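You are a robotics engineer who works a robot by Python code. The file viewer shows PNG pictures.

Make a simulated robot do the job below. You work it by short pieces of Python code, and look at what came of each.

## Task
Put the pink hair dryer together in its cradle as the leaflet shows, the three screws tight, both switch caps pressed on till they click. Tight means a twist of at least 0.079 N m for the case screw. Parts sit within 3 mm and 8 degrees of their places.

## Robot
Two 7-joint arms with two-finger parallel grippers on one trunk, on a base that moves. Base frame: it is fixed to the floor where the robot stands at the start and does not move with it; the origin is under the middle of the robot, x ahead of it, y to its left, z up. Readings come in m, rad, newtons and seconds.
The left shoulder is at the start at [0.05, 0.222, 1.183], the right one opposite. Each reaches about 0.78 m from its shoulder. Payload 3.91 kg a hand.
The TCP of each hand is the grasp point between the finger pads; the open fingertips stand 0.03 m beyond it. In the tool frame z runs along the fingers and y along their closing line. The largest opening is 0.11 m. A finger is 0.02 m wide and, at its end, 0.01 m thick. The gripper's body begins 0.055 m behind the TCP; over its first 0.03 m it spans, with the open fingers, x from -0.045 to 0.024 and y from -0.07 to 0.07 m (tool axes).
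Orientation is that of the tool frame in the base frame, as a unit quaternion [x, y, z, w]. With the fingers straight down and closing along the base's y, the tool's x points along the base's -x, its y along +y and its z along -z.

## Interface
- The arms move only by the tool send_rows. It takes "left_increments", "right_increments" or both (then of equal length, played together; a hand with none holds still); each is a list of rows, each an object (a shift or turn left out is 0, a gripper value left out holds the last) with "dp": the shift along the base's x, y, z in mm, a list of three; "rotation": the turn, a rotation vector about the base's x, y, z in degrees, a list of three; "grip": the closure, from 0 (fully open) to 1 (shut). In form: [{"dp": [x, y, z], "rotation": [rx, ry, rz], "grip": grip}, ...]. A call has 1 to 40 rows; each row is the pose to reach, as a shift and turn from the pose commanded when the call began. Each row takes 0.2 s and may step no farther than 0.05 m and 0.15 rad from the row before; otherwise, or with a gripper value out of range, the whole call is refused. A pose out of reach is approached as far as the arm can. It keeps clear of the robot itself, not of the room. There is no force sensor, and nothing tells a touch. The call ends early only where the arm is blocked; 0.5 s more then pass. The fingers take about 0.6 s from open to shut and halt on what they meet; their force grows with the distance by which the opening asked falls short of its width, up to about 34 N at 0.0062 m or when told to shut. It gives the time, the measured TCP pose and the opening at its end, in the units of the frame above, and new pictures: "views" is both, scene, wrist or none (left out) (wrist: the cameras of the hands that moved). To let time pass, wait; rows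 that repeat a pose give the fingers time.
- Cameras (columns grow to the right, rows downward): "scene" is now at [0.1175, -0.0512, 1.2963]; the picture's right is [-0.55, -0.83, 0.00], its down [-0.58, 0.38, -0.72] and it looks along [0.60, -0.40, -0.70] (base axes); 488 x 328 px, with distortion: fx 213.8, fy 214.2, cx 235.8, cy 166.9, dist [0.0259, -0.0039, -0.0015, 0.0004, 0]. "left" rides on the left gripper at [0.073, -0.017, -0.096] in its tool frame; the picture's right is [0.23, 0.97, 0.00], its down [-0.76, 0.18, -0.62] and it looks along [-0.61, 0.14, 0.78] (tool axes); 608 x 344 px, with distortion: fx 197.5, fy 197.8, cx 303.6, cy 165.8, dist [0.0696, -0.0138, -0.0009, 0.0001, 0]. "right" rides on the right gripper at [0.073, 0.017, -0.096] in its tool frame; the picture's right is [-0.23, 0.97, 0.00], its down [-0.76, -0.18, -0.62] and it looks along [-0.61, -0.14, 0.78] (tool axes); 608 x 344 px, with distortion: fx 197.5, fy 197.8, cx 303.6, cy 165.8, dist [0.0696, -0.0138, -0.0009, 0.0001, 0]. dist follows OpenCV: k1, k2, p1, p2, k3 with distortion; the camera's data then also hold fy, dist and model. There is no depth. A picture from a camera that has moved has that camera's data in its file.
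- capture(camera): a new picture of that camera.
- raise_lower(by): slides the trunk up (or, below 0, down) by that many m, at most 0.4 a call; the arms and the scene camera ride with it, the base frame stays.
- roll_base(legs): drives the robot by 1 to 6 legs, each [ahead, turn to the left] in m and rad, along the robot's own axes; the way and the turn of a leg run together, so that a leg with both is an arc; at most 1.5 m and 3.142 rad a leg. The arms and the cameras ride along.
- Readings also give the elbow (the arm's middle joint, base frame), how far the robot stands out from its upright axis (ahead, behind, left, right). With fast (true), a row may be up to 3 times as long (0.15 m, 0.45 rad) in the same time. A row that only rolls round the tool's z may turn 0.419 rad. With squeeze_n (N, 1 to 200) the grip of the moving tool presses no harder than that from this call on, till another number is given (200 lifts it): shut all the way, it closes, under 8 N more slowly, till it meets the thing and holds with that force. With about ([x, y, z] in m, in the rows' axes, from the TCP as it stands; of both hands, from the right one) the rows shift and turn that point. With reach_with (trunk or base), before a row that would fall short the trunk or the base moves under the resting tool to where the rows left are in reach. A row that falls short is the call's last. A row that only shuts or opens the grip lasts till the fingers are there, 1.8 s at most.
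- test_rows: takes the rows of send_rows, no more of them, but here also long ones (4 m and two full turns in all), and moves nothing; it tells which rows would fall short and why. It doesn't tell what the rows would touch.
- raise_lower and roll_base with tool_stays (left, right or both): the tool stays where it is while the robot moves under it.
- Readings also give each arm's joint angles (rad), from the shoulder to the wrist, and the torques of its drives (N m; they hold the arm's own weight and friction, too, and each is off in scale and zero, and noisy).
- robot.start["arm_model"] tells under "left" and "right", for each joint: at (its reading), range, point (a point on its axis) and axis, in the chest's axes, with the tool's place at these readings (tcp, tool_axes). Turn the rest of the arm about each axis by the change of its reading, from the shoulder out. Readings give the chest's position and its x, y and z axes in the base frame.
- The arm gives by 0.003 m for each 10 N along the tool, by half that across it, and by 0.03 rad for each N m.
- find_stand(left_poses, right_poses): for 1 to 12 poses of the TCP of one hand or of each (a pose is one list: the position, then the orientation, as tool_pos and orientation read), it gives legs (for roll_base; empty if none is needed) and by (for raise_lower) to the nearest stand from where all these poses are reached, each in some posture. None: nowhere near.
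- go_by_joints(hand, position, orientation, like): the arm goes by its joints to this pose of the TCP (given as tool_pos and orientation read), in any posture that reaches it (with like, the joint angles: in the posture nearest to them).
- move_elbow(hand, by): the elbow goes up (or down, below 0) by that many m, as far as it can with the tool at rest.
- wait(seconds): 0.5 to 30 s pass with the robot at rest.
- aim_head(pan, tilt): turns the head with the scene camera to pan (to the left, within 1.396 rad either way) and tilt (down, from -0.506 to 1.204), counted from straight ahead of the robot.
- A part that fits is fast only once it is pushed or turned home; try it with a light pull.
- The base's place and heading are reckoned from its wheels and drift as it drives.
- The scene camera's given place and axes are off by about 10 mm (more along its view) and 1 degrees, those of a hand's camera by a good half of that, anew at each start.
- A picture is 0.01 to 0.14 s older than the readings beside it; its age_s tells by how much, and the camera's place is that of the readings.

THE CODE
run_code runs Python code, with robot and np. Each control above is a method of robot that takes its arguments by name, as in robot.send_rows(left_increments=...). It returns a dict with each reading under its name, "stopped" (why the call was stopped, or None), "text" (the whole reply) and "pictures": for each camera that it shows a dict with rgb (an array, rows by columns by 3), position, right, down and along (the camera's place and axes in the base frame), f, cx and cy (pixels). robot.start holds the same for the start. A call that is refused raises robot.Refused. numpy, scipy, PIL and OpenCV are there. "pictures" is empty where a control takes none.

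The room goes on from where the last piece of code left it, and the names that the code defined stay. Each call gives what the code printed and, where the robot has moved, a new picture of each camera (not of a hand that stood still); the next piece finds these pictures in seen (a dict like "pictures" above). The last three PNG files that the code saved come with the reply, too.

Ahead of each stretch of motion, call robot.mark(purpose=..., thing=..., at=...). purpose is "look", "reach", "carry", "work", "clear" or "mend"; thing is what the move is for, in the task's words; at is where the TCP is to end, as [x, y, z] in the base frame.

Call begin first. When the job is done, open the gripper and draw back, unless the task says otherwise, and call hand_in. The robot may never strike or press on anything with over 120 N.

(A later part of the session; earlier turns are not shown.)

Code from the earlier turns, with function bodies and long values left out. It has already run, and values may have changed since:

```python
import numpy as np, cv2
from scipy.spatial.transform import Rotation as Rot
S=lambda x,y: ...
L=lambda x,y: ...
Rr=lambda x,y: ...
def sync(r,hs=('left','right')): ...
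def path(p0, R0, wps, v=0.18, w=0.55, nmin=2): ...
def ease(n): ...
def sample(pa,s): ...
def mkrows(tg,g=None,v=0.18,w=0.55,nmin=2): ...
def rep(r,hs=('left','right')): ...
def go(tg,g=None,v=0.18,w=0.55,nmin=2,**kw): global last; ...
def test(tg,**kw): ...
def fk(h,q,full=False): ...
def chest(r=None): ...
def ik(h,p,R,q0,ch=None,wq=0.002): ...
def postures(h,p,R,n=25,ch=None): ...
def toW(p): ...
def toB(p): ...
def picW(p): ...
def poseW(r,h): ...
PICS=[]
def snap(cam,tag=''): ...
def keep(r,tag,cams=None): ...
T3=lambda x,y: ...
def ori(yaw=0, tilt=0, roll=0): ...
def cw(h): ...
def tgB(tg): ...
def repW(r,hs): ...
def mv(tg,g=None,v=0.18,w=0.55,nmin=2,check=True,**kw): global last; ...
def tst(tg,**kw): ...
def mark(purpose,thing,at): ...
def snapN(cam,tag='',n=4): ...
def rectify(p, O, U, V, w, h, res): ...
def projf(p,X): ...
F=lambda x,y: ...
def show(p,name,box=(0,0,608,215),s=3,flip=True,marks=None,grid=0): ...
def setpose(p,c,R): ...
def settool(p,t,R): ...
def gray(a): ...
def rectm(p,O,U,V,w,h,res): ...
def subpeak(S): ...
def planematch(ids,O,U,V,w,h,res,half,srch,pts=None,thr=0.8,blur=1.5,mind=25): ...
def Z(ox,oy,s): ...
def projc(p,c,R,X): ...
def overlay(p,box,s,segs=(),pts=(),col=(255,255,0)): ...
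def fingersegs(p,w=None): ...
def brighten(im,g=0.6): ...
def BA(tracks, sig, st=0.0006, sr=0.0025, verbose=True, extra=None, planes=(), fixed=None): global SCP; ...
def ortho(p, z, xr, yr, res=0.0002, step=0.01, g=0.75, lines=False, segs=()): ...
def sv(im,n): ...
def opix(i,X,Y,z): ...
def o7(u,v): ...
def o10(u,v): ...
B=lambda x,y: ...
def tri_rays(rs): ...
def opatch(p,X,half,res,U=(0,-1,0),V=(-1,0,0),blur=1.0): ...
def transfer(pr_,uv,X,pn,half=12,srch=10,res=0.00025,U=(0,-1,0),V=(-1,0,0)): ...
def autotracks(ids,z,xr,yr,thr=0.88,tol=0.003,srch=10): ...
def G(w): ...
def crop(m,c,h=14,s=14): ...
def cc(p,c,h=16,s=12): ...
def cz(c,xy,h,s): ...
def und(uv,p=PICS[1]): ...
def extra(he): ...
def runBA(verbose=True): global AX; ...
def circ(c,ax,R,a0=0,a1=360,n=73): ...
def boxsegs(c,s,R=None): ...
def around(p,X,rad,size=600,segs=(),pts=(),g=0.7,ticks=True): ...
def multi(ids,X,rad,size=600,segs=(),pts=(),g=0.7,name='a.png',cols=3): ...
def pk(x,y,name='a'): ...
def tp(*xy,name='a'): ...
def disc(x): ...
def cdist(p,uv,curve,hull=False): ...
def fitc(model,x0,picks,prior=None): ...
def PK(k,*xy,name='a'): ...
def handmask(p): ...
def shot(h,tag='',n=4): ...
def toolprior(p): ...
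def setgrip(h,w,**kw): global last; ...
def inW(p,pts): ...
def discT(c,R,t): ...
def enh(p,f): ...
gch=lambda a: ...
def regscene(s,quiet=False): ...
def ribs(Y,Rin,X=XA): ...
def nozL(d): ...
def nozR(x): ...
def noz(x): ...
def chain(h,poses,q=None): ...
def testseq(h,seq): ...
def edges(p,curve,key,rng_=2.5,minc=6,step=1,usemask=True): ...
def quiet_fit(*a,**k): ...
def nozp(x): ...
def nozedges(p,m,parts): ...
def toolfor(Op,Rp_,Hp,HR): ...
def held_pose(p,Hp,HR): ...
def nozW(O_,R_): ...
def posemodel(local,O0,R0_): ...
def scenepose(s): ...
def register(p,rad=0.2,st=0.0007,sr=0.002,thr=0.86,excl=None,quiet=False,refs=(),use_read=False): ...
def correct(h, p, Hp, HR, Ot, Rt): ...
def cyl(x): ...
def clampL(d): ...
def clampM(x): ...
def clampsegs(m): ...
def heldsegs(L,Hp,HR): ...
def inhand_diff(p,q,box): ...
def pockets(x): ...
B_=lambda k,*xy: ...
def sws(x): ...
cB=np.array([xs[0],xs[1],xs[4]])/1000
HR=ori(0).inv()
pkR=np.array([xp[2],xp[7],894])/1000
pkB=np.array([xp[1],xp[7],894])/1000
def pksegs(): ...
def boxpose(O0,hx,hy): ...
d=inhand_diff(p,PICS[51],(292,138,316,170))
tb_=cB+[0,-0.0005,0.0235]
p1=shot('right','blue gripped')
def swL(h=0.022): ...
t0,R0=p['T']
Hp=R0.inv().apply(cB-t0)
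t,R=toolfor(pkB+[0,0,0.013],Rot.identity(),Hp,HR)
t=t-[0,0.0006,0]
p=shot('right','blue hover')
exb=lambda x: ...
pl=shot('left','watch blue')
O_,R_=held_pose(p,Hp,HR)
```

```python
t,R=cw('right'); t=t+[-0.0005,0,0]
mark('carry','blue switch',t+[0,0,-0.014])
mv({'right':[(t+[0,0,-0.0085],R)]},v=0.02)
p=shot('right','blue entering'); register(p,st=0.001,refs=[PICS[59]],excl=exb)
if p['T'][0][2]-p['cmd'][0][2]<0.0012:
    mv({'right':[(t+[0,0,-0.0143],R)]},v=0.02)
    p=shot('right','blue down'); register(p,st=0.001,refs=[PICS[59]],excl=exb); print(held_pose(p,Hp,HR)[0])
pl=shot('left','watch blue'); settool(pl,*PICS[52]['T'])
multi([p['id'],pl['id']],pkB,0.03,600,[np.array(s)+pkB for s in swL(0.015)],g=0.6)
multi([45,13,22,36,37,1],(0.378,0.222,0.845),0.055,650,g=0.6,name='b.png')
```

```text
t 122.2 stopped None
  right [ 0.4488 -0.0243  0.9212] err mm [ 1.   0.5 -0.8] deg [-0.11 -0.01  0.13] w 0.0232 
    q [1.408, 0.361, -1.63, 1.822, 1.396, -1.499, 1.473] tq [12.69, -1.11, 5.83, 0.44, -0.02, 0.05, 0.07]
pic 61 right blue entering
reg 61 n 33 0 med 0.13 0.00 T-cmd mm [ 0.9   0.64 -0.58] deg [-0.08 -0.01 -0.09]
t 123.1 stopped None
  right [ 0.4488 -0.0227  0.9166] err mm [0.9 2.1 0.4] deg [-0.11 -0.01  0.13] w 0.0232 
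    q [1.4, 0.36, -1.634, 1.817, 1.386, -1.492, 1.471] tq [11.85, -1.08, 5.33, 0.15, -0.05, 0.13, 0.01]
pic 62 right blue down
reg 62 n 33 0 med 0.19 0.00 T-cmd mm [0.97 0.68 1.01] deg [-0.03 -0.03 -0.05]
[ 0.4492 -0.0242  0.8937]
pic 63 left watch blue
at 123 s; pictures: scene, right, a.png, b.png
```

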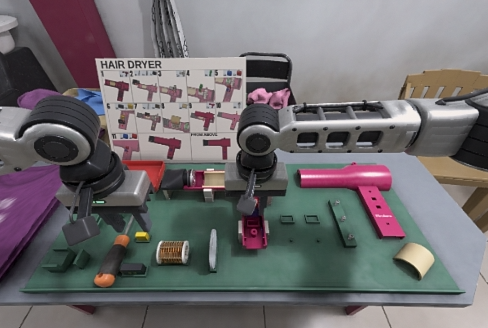

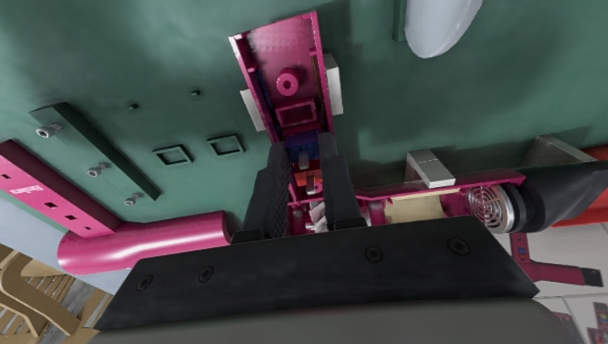

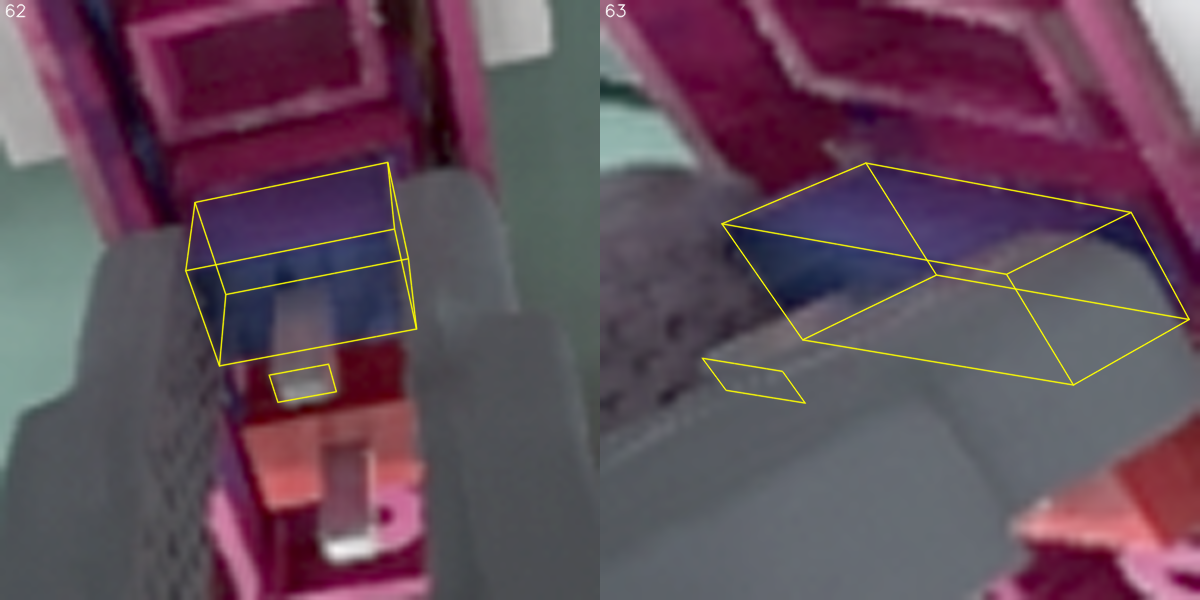

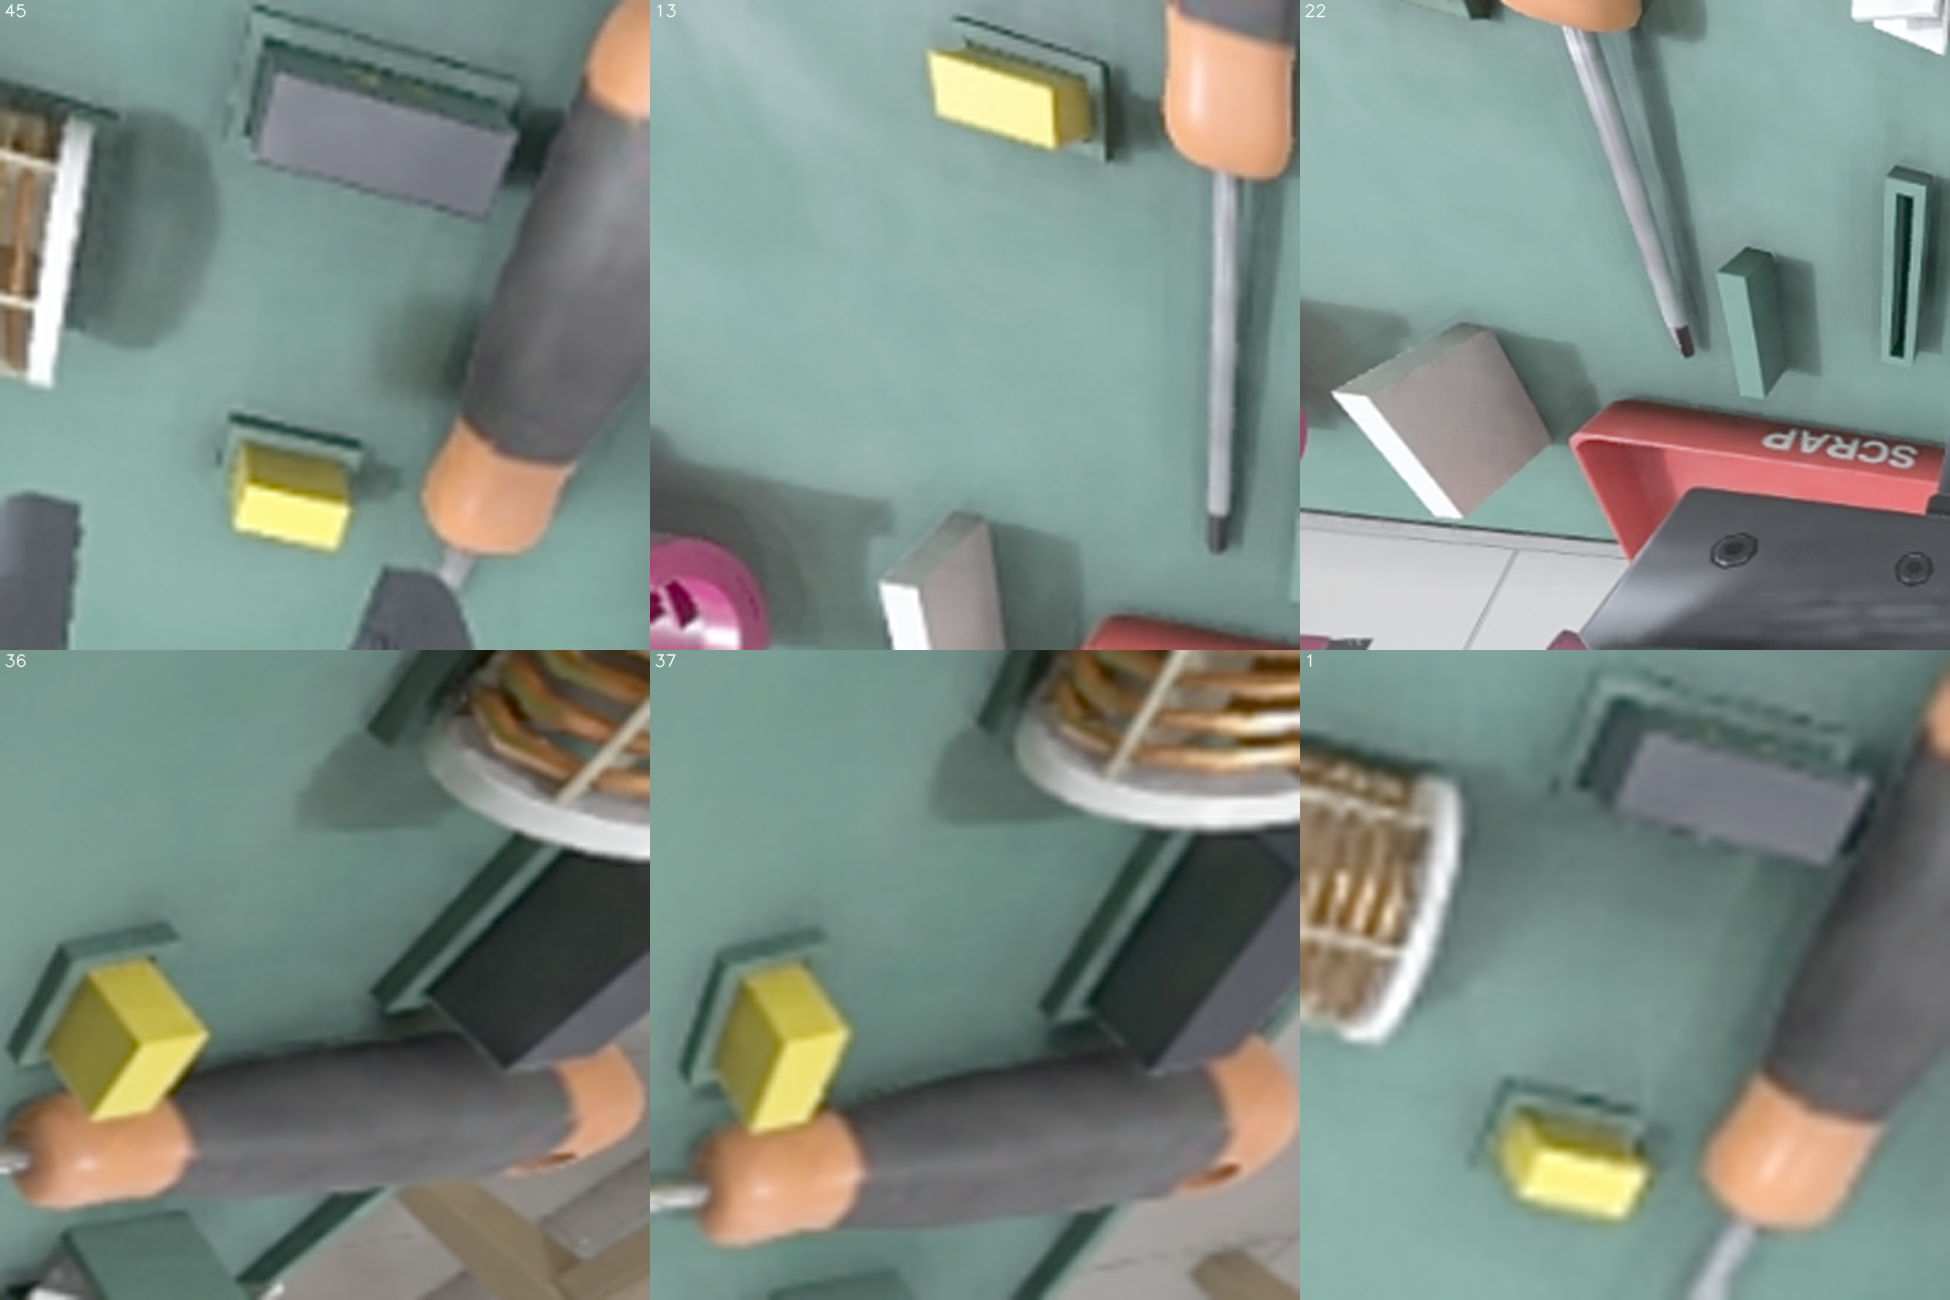

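```python
def two(x):
    m={}
    for n,(X,Y,Zt,hx,hy) in dict(c=x[:5],t=x[5:]).items():
        for a,sa in(('p',1),('m',-1)):
            for b,sb in(('p',1),('m',-1)): m[n+a+b]=np.array([X+sa*hx,Y+sb*hy,Zt])/1000
    return m
pq=B_('cmm',(238,484),(929,48),(209,1033),(850,1031))+B_('cmp',(352,503),(1054,90),(152,1112),(806,1124))+B_('cpp',(339,550),(1054,150),(93,1121),(751,1131))+B_('cpm',(233,528),(934,110),(141,1043),(786,1041))\
 +B_('tmm',(275,70),(1645,733))+B_('tmp',(519,134),(1872,785))+B_('tpp',(486,219),(505,1070),(1152,1074),(1826,864))+B_('tpm',(254,159),(1296,878),(1613,812))
xt=fitc(two,[406,222,853,5,11,340,220,857,7,20],pq)
print('tip');tp((1217,552),(1688,356),name='b'); print('shaft root'); tp((1226,174),(1575,28),(704,1193),(24,1162),name='b')
multi([45,37,26,1],(0.365,0.26,0.85),0.08,900,g=0.7,cols=2)
```

```text
fit [412.67 224.97 858.31   4.99  11.33 342.59 220.06 860.24   6.6   20.43] sd [0.1  0.12 0.14 0.09 0.11 0.1  0.14 0.22 0.11 0.12] 
 res px [ 1.8  0.6 -1.3 -0.1 -0.5 -0.4  0.1 -0.3  0.4  1.2 -0.8 -0.9 -1.2 -0.3  0.3 -0.4  0.1  0.1  0.4 -0.7 -1.  -0.1  0.1  0.4  0.5  0.3 -0.1  0.3  0.1
  0.1  0.5  0.3  0.5  0.2  0.1 -0.6  0.   0.2 -0.6 -0.1  0.2  0.2 -0.3 -0.2  0.2 -0.1 -0.   0.2  0.4  0.5  1.3 -0.5 -0.3 -0. ]
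tip
[515.8 266.9 838.3] [[-0.0, -0.1], [0.1, 0.1]]
shaft root
[414.9 267.7 846.6] [[-0.1, -1.3], [-1.1, -0.1], [-0.2, 0.4], [-0.9, -0.1]]
at 123 s; pictures: a.png
```

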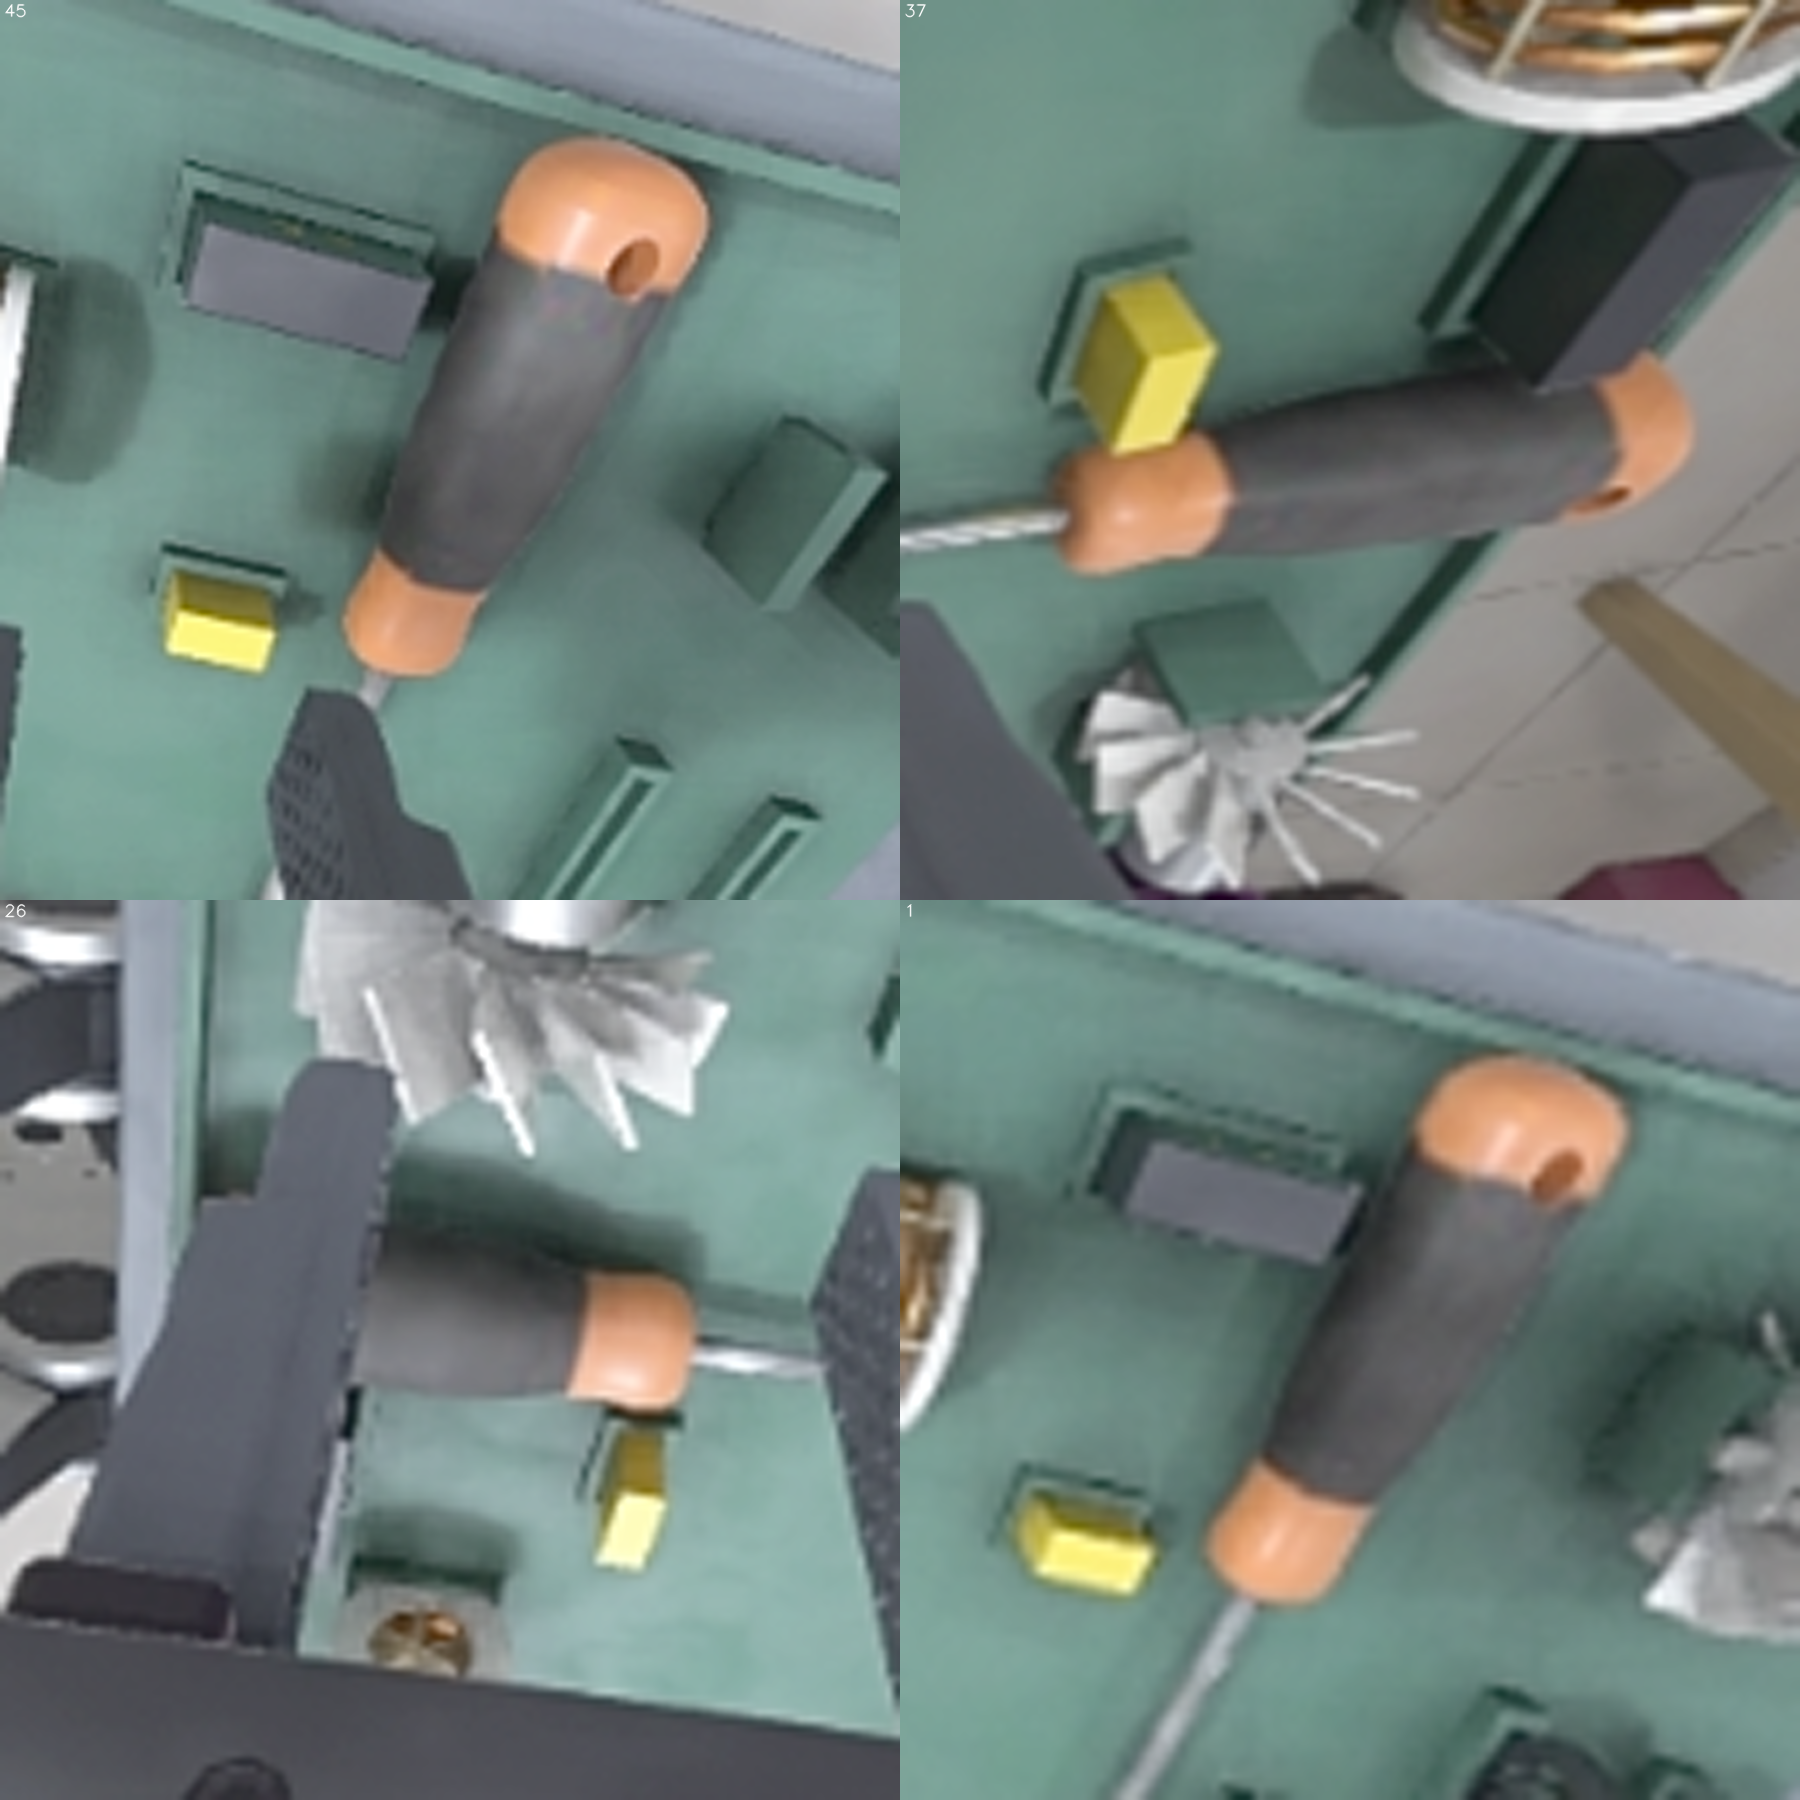

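```python
cT=np.array(xt[5:8])/1000; cK=np.array(xt[:3])/1000
t,R=cw('right')
mark('clear','blue switch',t+[0,0,0.04])
setgrip('right',0.034)
tt_=cT+[0,0,0.0215]
mark('reach','terminal block',tt_)
mv({'right':[(t+[0,0,0.035],R,0.06),(t+[-0.005,-0.03,0.045],R),((0.405,-0.215,0.96),R)],'left':[(tt_+[0.002,0,0.05],ori(-90)),(tt_,ori(-90),0.06)]},g={'left':G(0.026)},w=0.7)
p=shot('left','at terminal'); pr=shot('right','watch handle'); register(pr,excl=lambda x:exb(x) or (0.435<x[0]<0.5 and -0.045<x[1]<0.003),rad=0.3)
def bxL(sx,sy,h): return boxsegs((0,0,-h/2),(sx,sy,h))
multi([p['id']],cT,0.035,600,[np.array(s)+cT for s in bxL(.0132,.0408,.026)]+fingersegs(p),g=0.6,name='b.png')
multi([59,12,41,52,pr['id'],47],(0.386,-0.024,0.878),0.03,600,g=0.65)
```

```text
t 123.7 stopped None
  right [ 0.4469 -0.0231  0.9149] err mm [-1.   1.8 -1.3] deg [-0.1  -0.12  0.13] w 0.0341 
    q [1.398, 0.36, -1.637, 1.819, 1.382, -1.491, 1.473] tq [12.45, -0.66, 5.93, 0.42, -0.03, 0.07, -0.03]
t 127.6 stopped None
  right [ 0.4042 -0.2148  0.9596] err mm [-0.8  0.2 -0.4] deg [ 0.01 -0.11  0.24] w 0.0341 
    q [1.487, 1.075, -1.599, 2.258, 1.475, -1.518, 1.185] tq [9.98, -0.49, 5.25, -0.06, 0.08, -0.09, 0.07]
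  left [0.3415 0.2217 0.881 ] err mm [-1.1  1.6 -0.7] deg [-0.41  0.05  0.27] w 0.0259 
    q [1.262, 1.157, -1.73, 2.405, 1.157, -1.368, -0.271] tq [5.53, 1.71, 3.47, 1.85, 0.03, -0.05, -0.02]
pic 64 left at terminal
pic 65 right watch handle
reg 65 n 27 0 med 0.71 0.00 T-cmd mm [-0.14  0.53 -1.02] deg [-0.01  0.1   0.05]
at 128 s; pictures: scene, right, left, b.png, a.png
```

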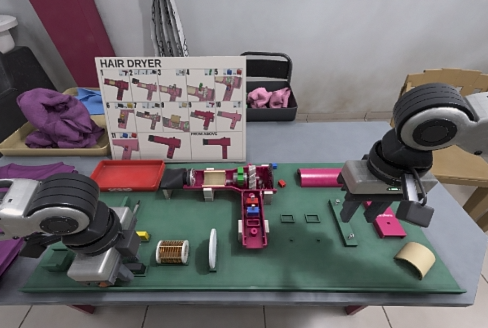

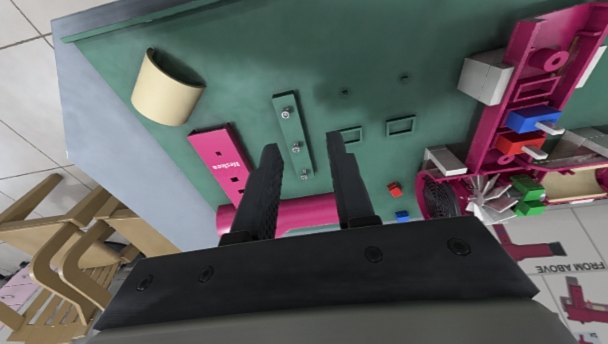

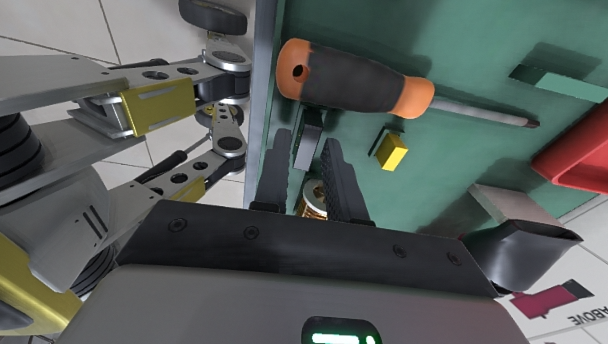

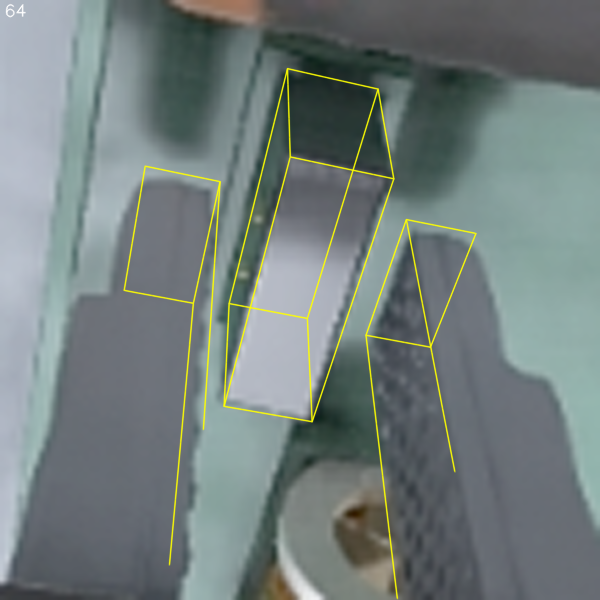

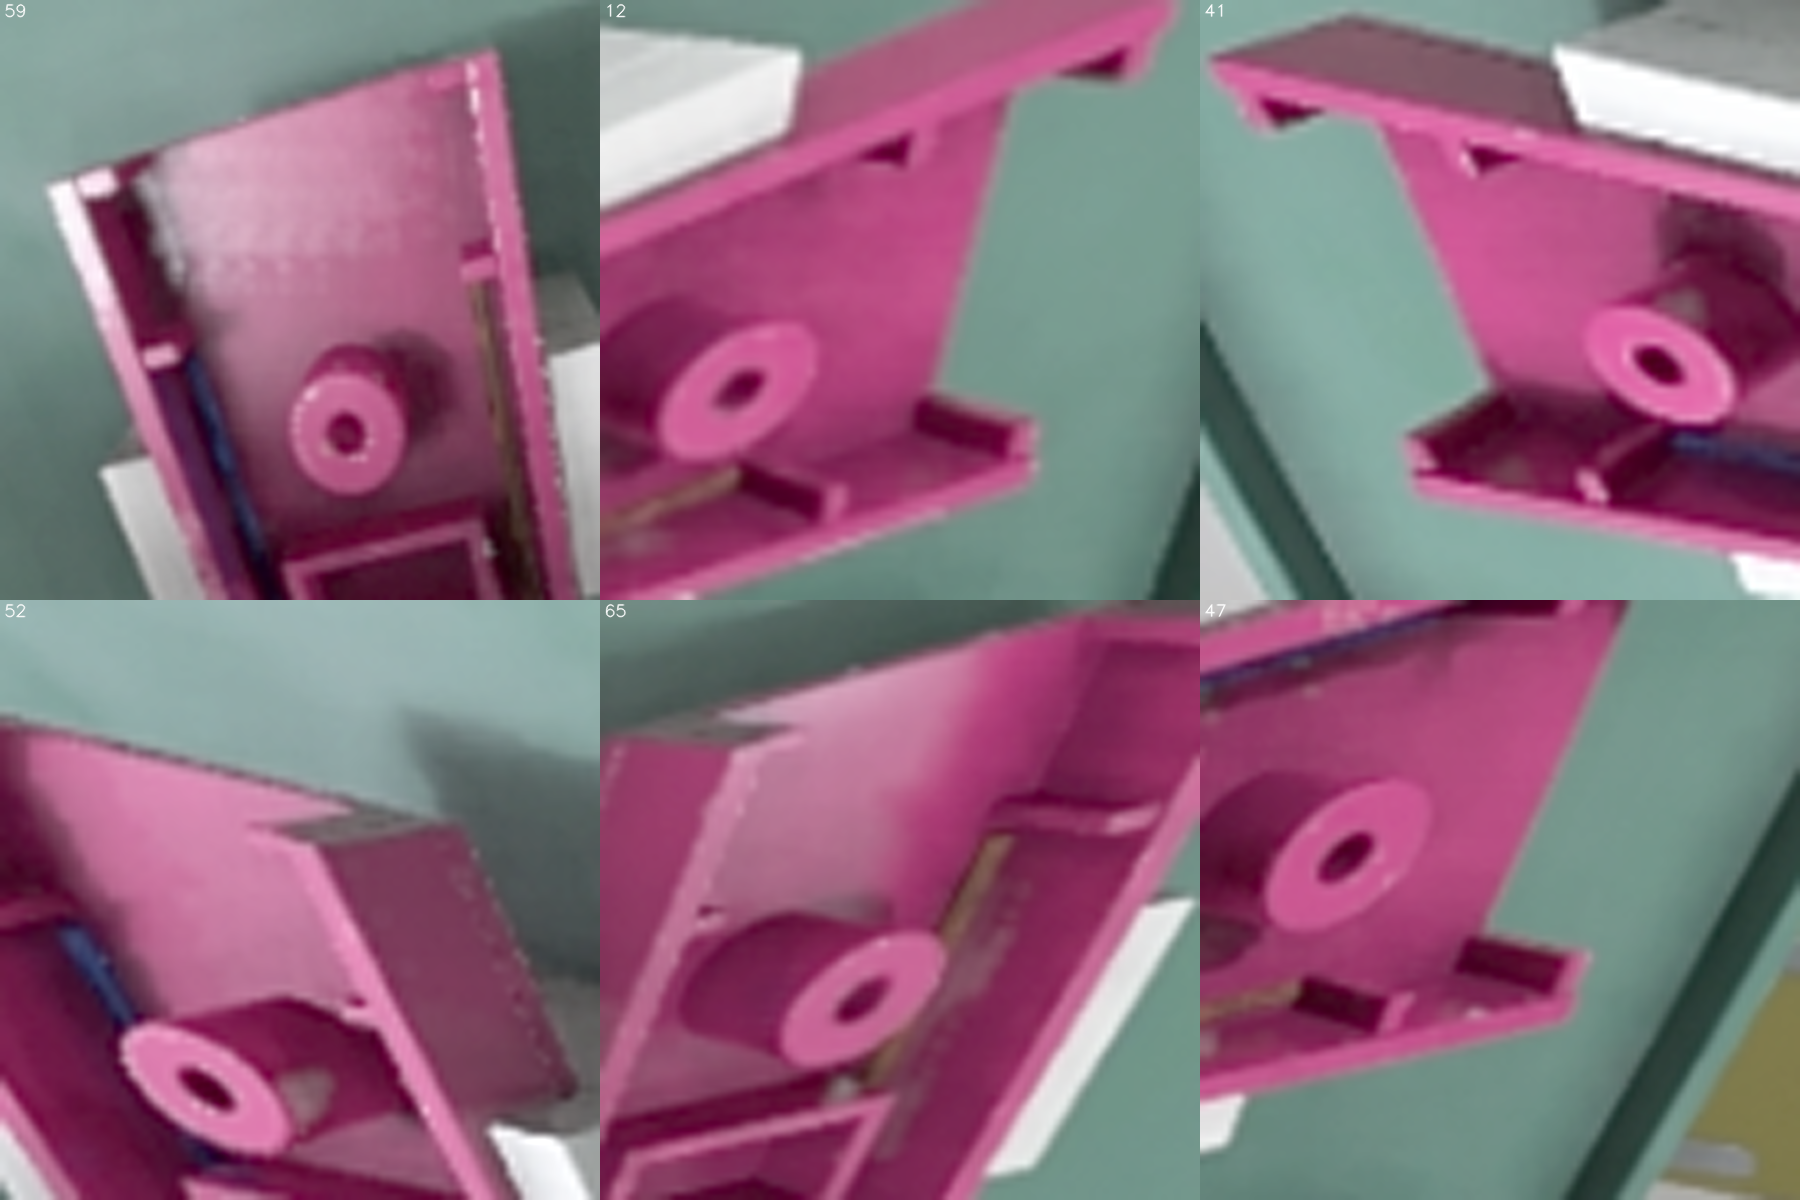

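```python
print('floor corner +Y'); tp((933,392),(1487,932),(1075,620)); print('rib -Y'); tp((162,354),(1593,487),(922,145)); print('end rib -Y'); tp((96,183),(1425,448),(1140,58)); print('rib +Y'); tp((478,267),(832,500),(1468,160),(1400,1012)); print('end rib +Y'); tp((445,80),(1025,438),(1255,112),(1577,972))
sv(np.hstack([ortho(PICS[i],0.883,(0.368,0.415),(-0.052,0.004),0.0001) for i in(59,12,41)]),'a.png')
```

```text
floor corner +Y
[374.1  -6.9 869.4] [[0.0, -0.3], [-0.7, -0.5], [1.8, -0.6]]
rib -Y
[391.4 -42.6 882.3] [[-0.3, 0.0], [-0.1, -0.1], [-0.2, 0.2]]
end rib -Y
[374.9 -42.7 881.8] [[0.5, -0.8], [-0.4, 0.7], [-1.1, 0.3]]
rib +Y
[391.4  -5.4 882. ] [[-0.1, 0.1], [0.1, 0.2], [-1.1, -0.1], [-1.2, -0.3]]
end rib +Y
[375.1  -5.2 882.6] [[0.2, -0.6], [-0.2, 0.3], [-0.3, 0.4], [-0.7, -0.1]]
at 128 s; pictures: a.png
```

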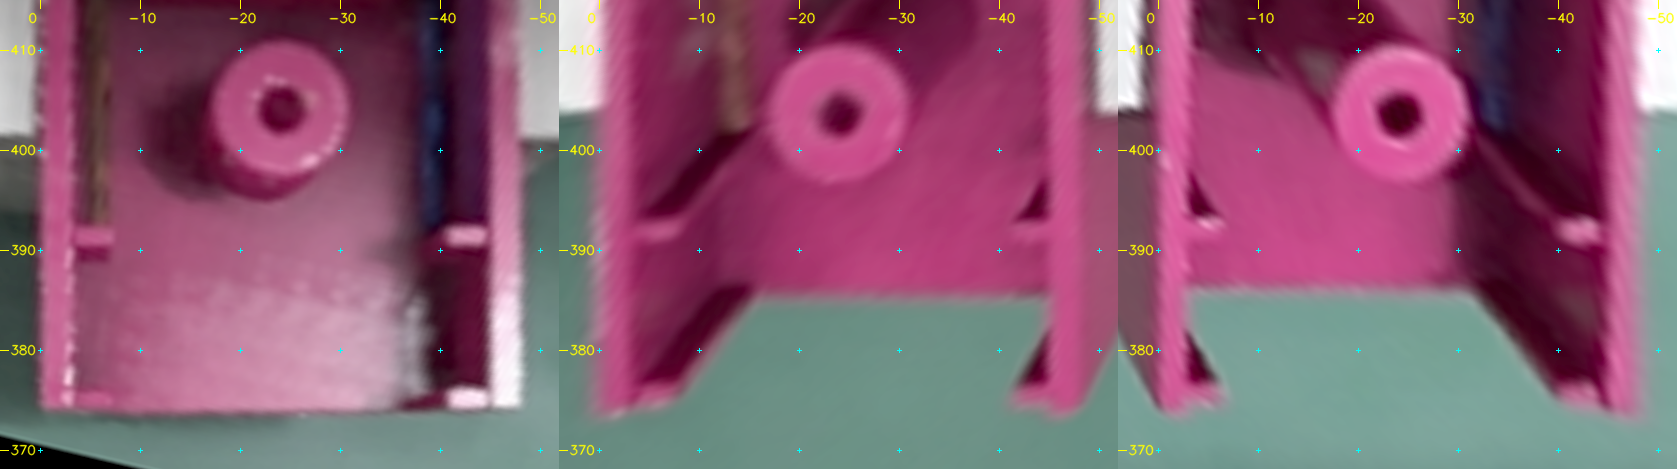

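```python
setgrip('left',None,squeeze_n=20)
t0,R0=p['T']; Hp=R0.inv().apply(cT-t0); print(Hp); Hp[1]=0; HR=ori(-90).inv()
pkT=np.array([0.3832,-0.0241,0.896])
t,R=toolfor(pkT+[0,0,0.0165],Rot.identity(),Hp,HR)
seq=[(tt_+[0,0,0.03],R,0.1),(tt_+[0.003,-0.01,0.09],R),(t+[0,0.03,0.038],R),(t+[0,0,0.018],R,0.12),(t,R,0.06)]
chain('left',[s[:2] for s in seq])
mark('carry','terminal block',t)
mv({'left':seq},v=0.2)
exh=lambda x:exb(x) or (0.435<x[0]<0.5 and -0.045<x[1]<0.003)
p=shot('left','terminal hover'); register(p,excl=exh); pr=shot('right','watch terminal'); settool(pr,*PICS[65]['T'])
O_,R_=held_pose(p,Hp,HR); print(O_,np.degrees(R_.as_rotvec()))
slot=[[(0.376,-0.0031,.8828),(0.3904,-0.0031,.8828),(0.3904,-0.0451,.8828),(0.376,-0.0451,.8828),(0.376,-0.0031,.8828)]]
multi([p['id'],pr['id']],pkT,0.035,900,heldsegs(bxL(.0134,.041,.026),Hp,HR)(p)+slot,g=0.55)
```

```text
t 128.5 stopped None
  left [0.3416 0.2219 0.8809] err mm [-1.   1.8 -0.8] deg [-0.41  0.05  0.27] w 0.0126 
    q [1.262, 1.157, -1.728, 2.405, 1.157, -1.368, -0.271] tq [5.86, 1.3, 3.64, 1.96, 0.09, -0.11, 0.03]
[-0.0005  0.0007  0.0212]
[0.343 0.22  0.912] [ 1.33  1.17 -1.68  2.44  1.26 -1.43 -0.28] err 0.0000 margin 0.07
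[0.346 0.21  0.972] [ 1.48  1.14 -1.56  2.48  1.49 -1.56 -0.24] err 0.0000 margin 0.04
[0.383 0.006 0.972] [ 1.49  0.31 -1.56  2.03  1.49 -1.59  0.15] err 0.0000 margin 0.42
[ 0.383 -0.024  0.952] [ 1.45  0.2  -1.6   1.94  1.45 -1.56  0.16] err 0.0000 margin 0.44
[ 0.383 -0.024  0.934] [ 1.42  0.2  -1.63  1.93  1.41 -1.54  0.16] err 0.0000 margin 0.47
t 131.6 stopped None
  left [ 0.3821 -0.0224  0.9344] err mm [-1.1  1.2  0.7] deg [-0.41  0.05  0.27] w 0.0126 
    q [1.414, 0.208, -1.623, 1.941, 1.396, -1.541, 0.171] tq [9.61, -1.18, 4.92, 0.63, -0.05, -0.08, 0.06]
pic 66 left terminal hover
reg 66 n 17 0 med 0.54 0.00 T-cmd mm [-1.02  0.26  0.07] deg [-0.19  0.06  0.1 ]
pic 67 right watch terminal
[ 0.3822 -0.0239  0.9126] [-0.191   0.0594  0.1011]
at 132 s; pictures: scene, left, a.png
```

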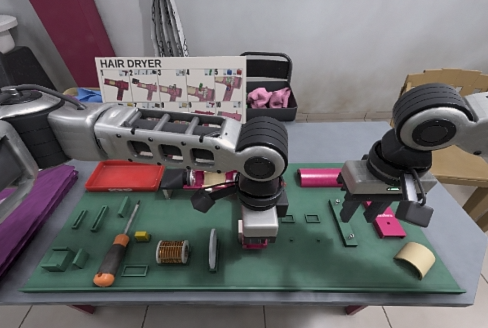

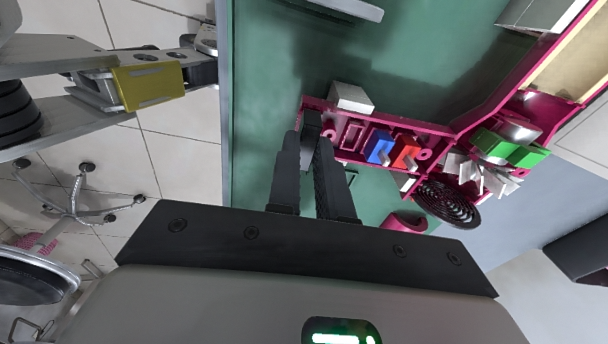

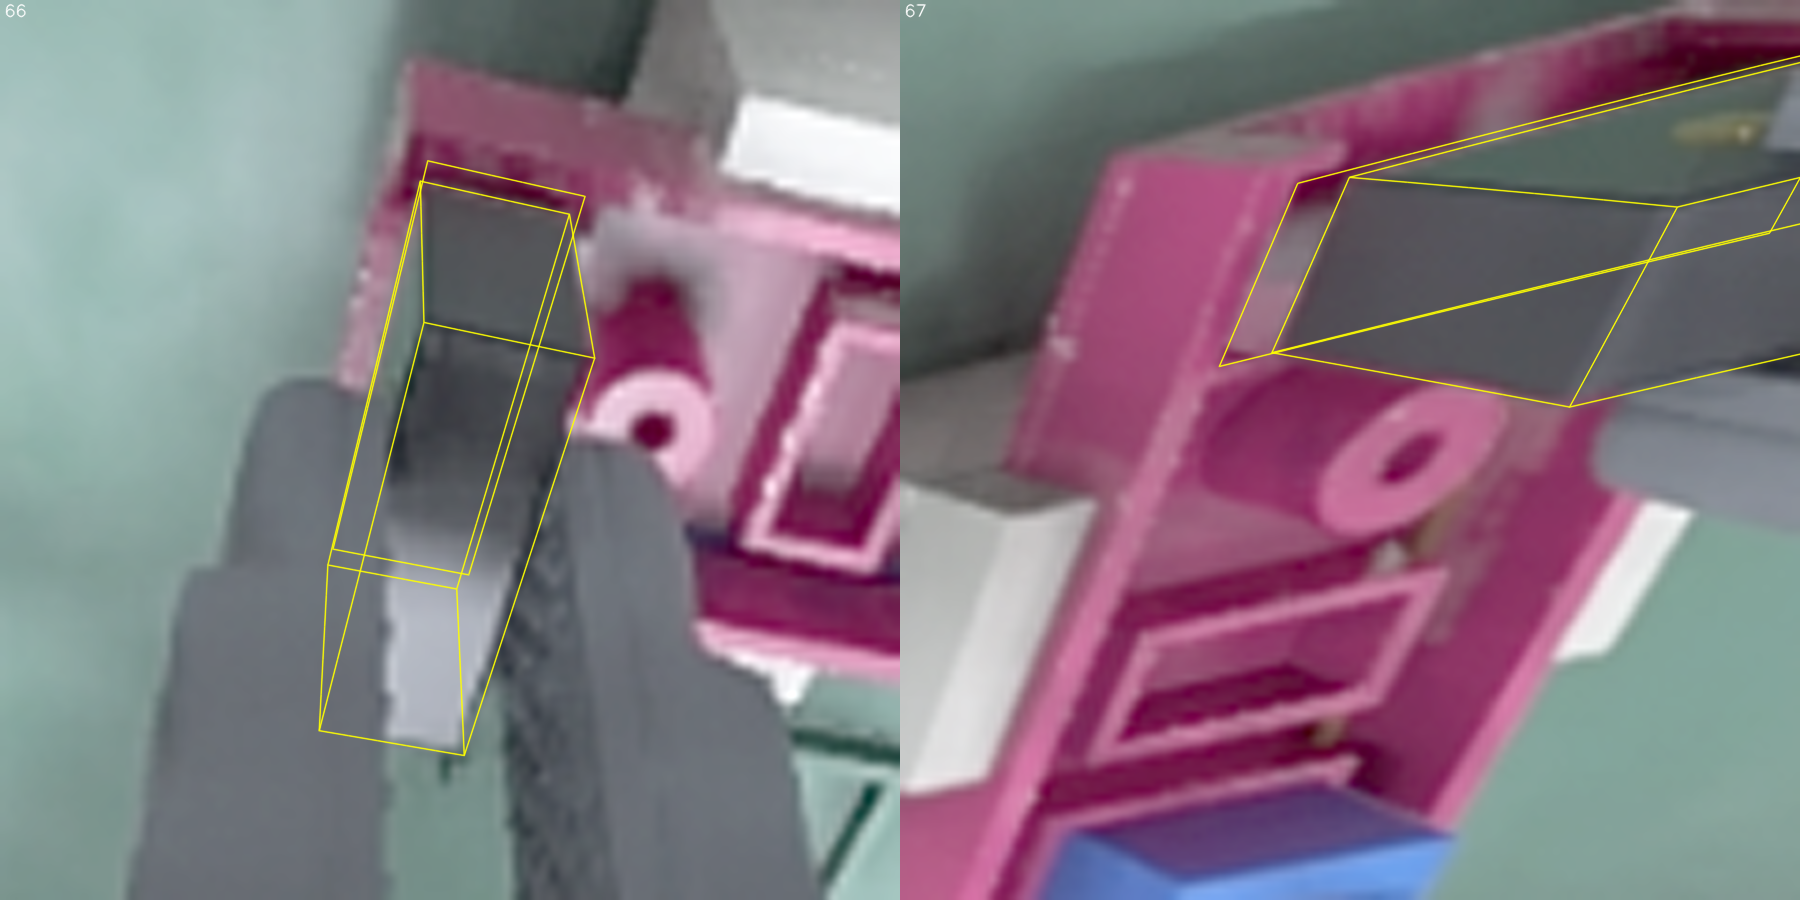

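```python
t,R=cw('left'); t=t+[0.0009,-0.0002,0]
mark('carry','terminal block',t+[0,0,-0.0172])
mv({'left':[(t+[0,0,-0.001],R),(t+[0,0,-0.007],R)]},v=0.015)
p=shot('left','terminal entering'); register(p,st=0.001,refs=[PICS[66]],excl=lambda x:exh(x) or x[0]<0.395)
if p['T'][0][2]-p['cmd'][0][2]<0.0012:
    mv({'left':[(t+[0,0,-0.0172],R)]},v=0.025)
    p=shot('left','terminal down'); register(p,st=0.001,refs=[PICS[66]],excl=lambda x:exh(x) or x[0]<0.395)
print(held_pose(p,Hp,HR)[0])
pr=shot('right','watch terminal'); settool(pr,*PICS[65]['T'])
multi([p['id'],pr['id']],pkT,0.035,600,heldsegs(bxL(.0134,.041,.013),Hp,HR)(p),g=0.55)
```

```text
t 132.7 stopped None
  left [ 0.3843 -0.0237  0.9263] err mm [ 0.2  0.1 -0.4] deg [-0.41  0.05  0.34] w 0.0126 
    q [1.401, 0.208, -1.635, 1.93, 1.381, -1.531, 0.162] tq [9.77, -1.15, 5.26, 0.57, 0.01, -0.08, 0.02]
pic 68 left terminal entering
reg 68 n 28 0 med 0.17 0.00 T-cmd mm [-0.49 -0.08 -0.25] deg [-0.11  0.07  0.15]
t 133.7 stopped None
  left [ 0.3825 -0.0232  0.9174] err mm [-1.6  0.6  0.9] deg [-0.4  -0.12  0.27] w 0.0126 
    q [1.386, 0.206, -1.651, 1.922, 1.358, -1.517, 0.159] tq [8.41, -0.81, 4.3, 0.19, -0.09, 0.1, -0.02]
pic 69 left terminal down
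reg 69 n 26 0 med 0.20 0.00 T-cmd mm [-0.54  0.03  1.05] deg [-0.13  0.05  0.08]
[ 0.3835 -0.0243  0.8963]
pic 70 right watch terminal
at 134 s; pictures: scene, left, a.png
```

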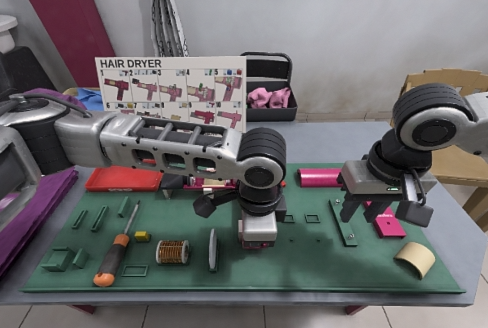

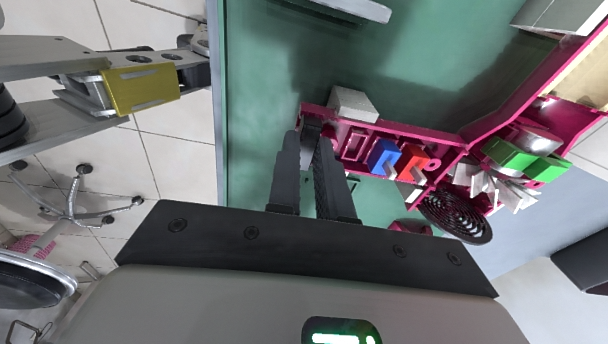

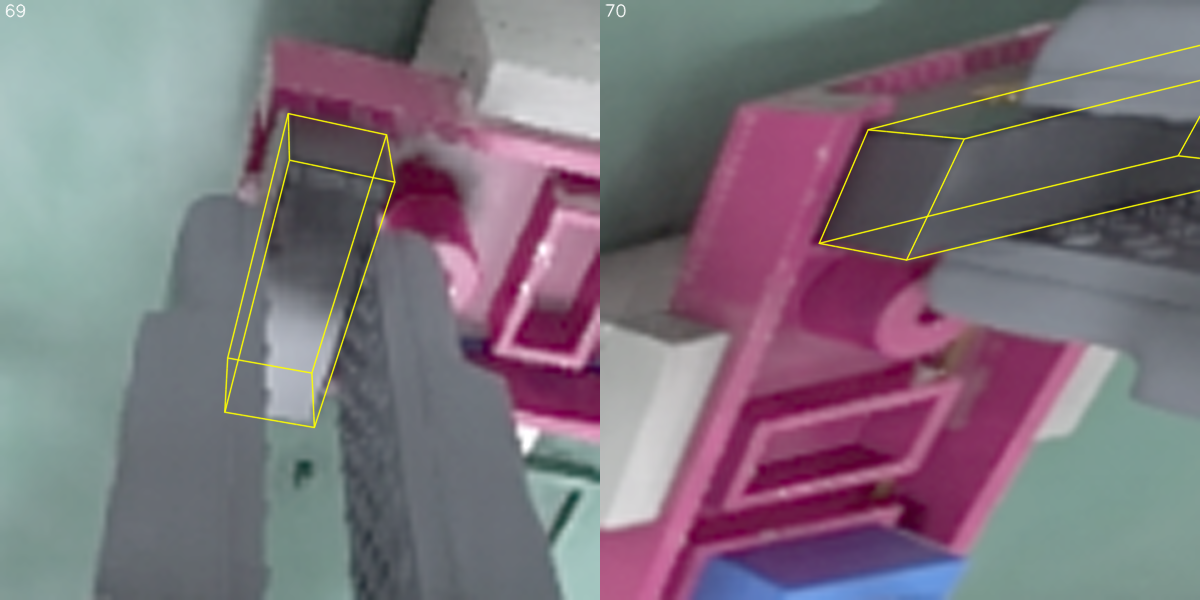

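```python
t,R=cw('left')
mark('clear','terminal block',t+[0,0,0.04])
setgrip('left',0.024)
tk_=cK+[0.0004,-0.0004,0.0232]
mark('reach','capacitor',tk_)
mv({'left':[(t+[0,0,0.03],R,0.1),(t+[0.005,0.04,0.052],ori(-80)),(tk_+[0,-0.015,0.07],ori(-5)),(tk_+[0,0,0.04],ori(0)),(tk_,ori(0),0.07)]},g={'left':G(0.033)},w=0.7)
p=shot('left','at capacitor')
multi([p['id']],cK,0.035,700,[np.array(s)+cK for s in bxL(.010,.0224,.024)]+fingersegs(p),g=0.7)
```

```text
t 134.3 stopped None
  left [ 0.383  -0.0236  0.9172] err mm [-1.1  0.3  0.7] deg [-0.41  0.05  0.27] w 0.0236 
    q [1.384, 0.206, -1.653, 1.922, 1.356, -1.517, 0.159] tq [9.52, -1.09, 5.16, 0.91, 0.08, -0.15, 0.03]
t 138.3 stopped None
  left [0.4133 0.2258 0.8816] err mm [0.2 1.2 0.1] deg [-0.2  -0.36  0.13] w 0.0328 
    q [1.239, 1.056, -1.602, 2.154, 1.251, -1.391, 1.129] tq [7.46, 0.98, 4.43, 1.37, 0.03, -0.04, 0.04]
pic 71 left at capacitor
at 138 s; pictures: scene, left, a.png
```

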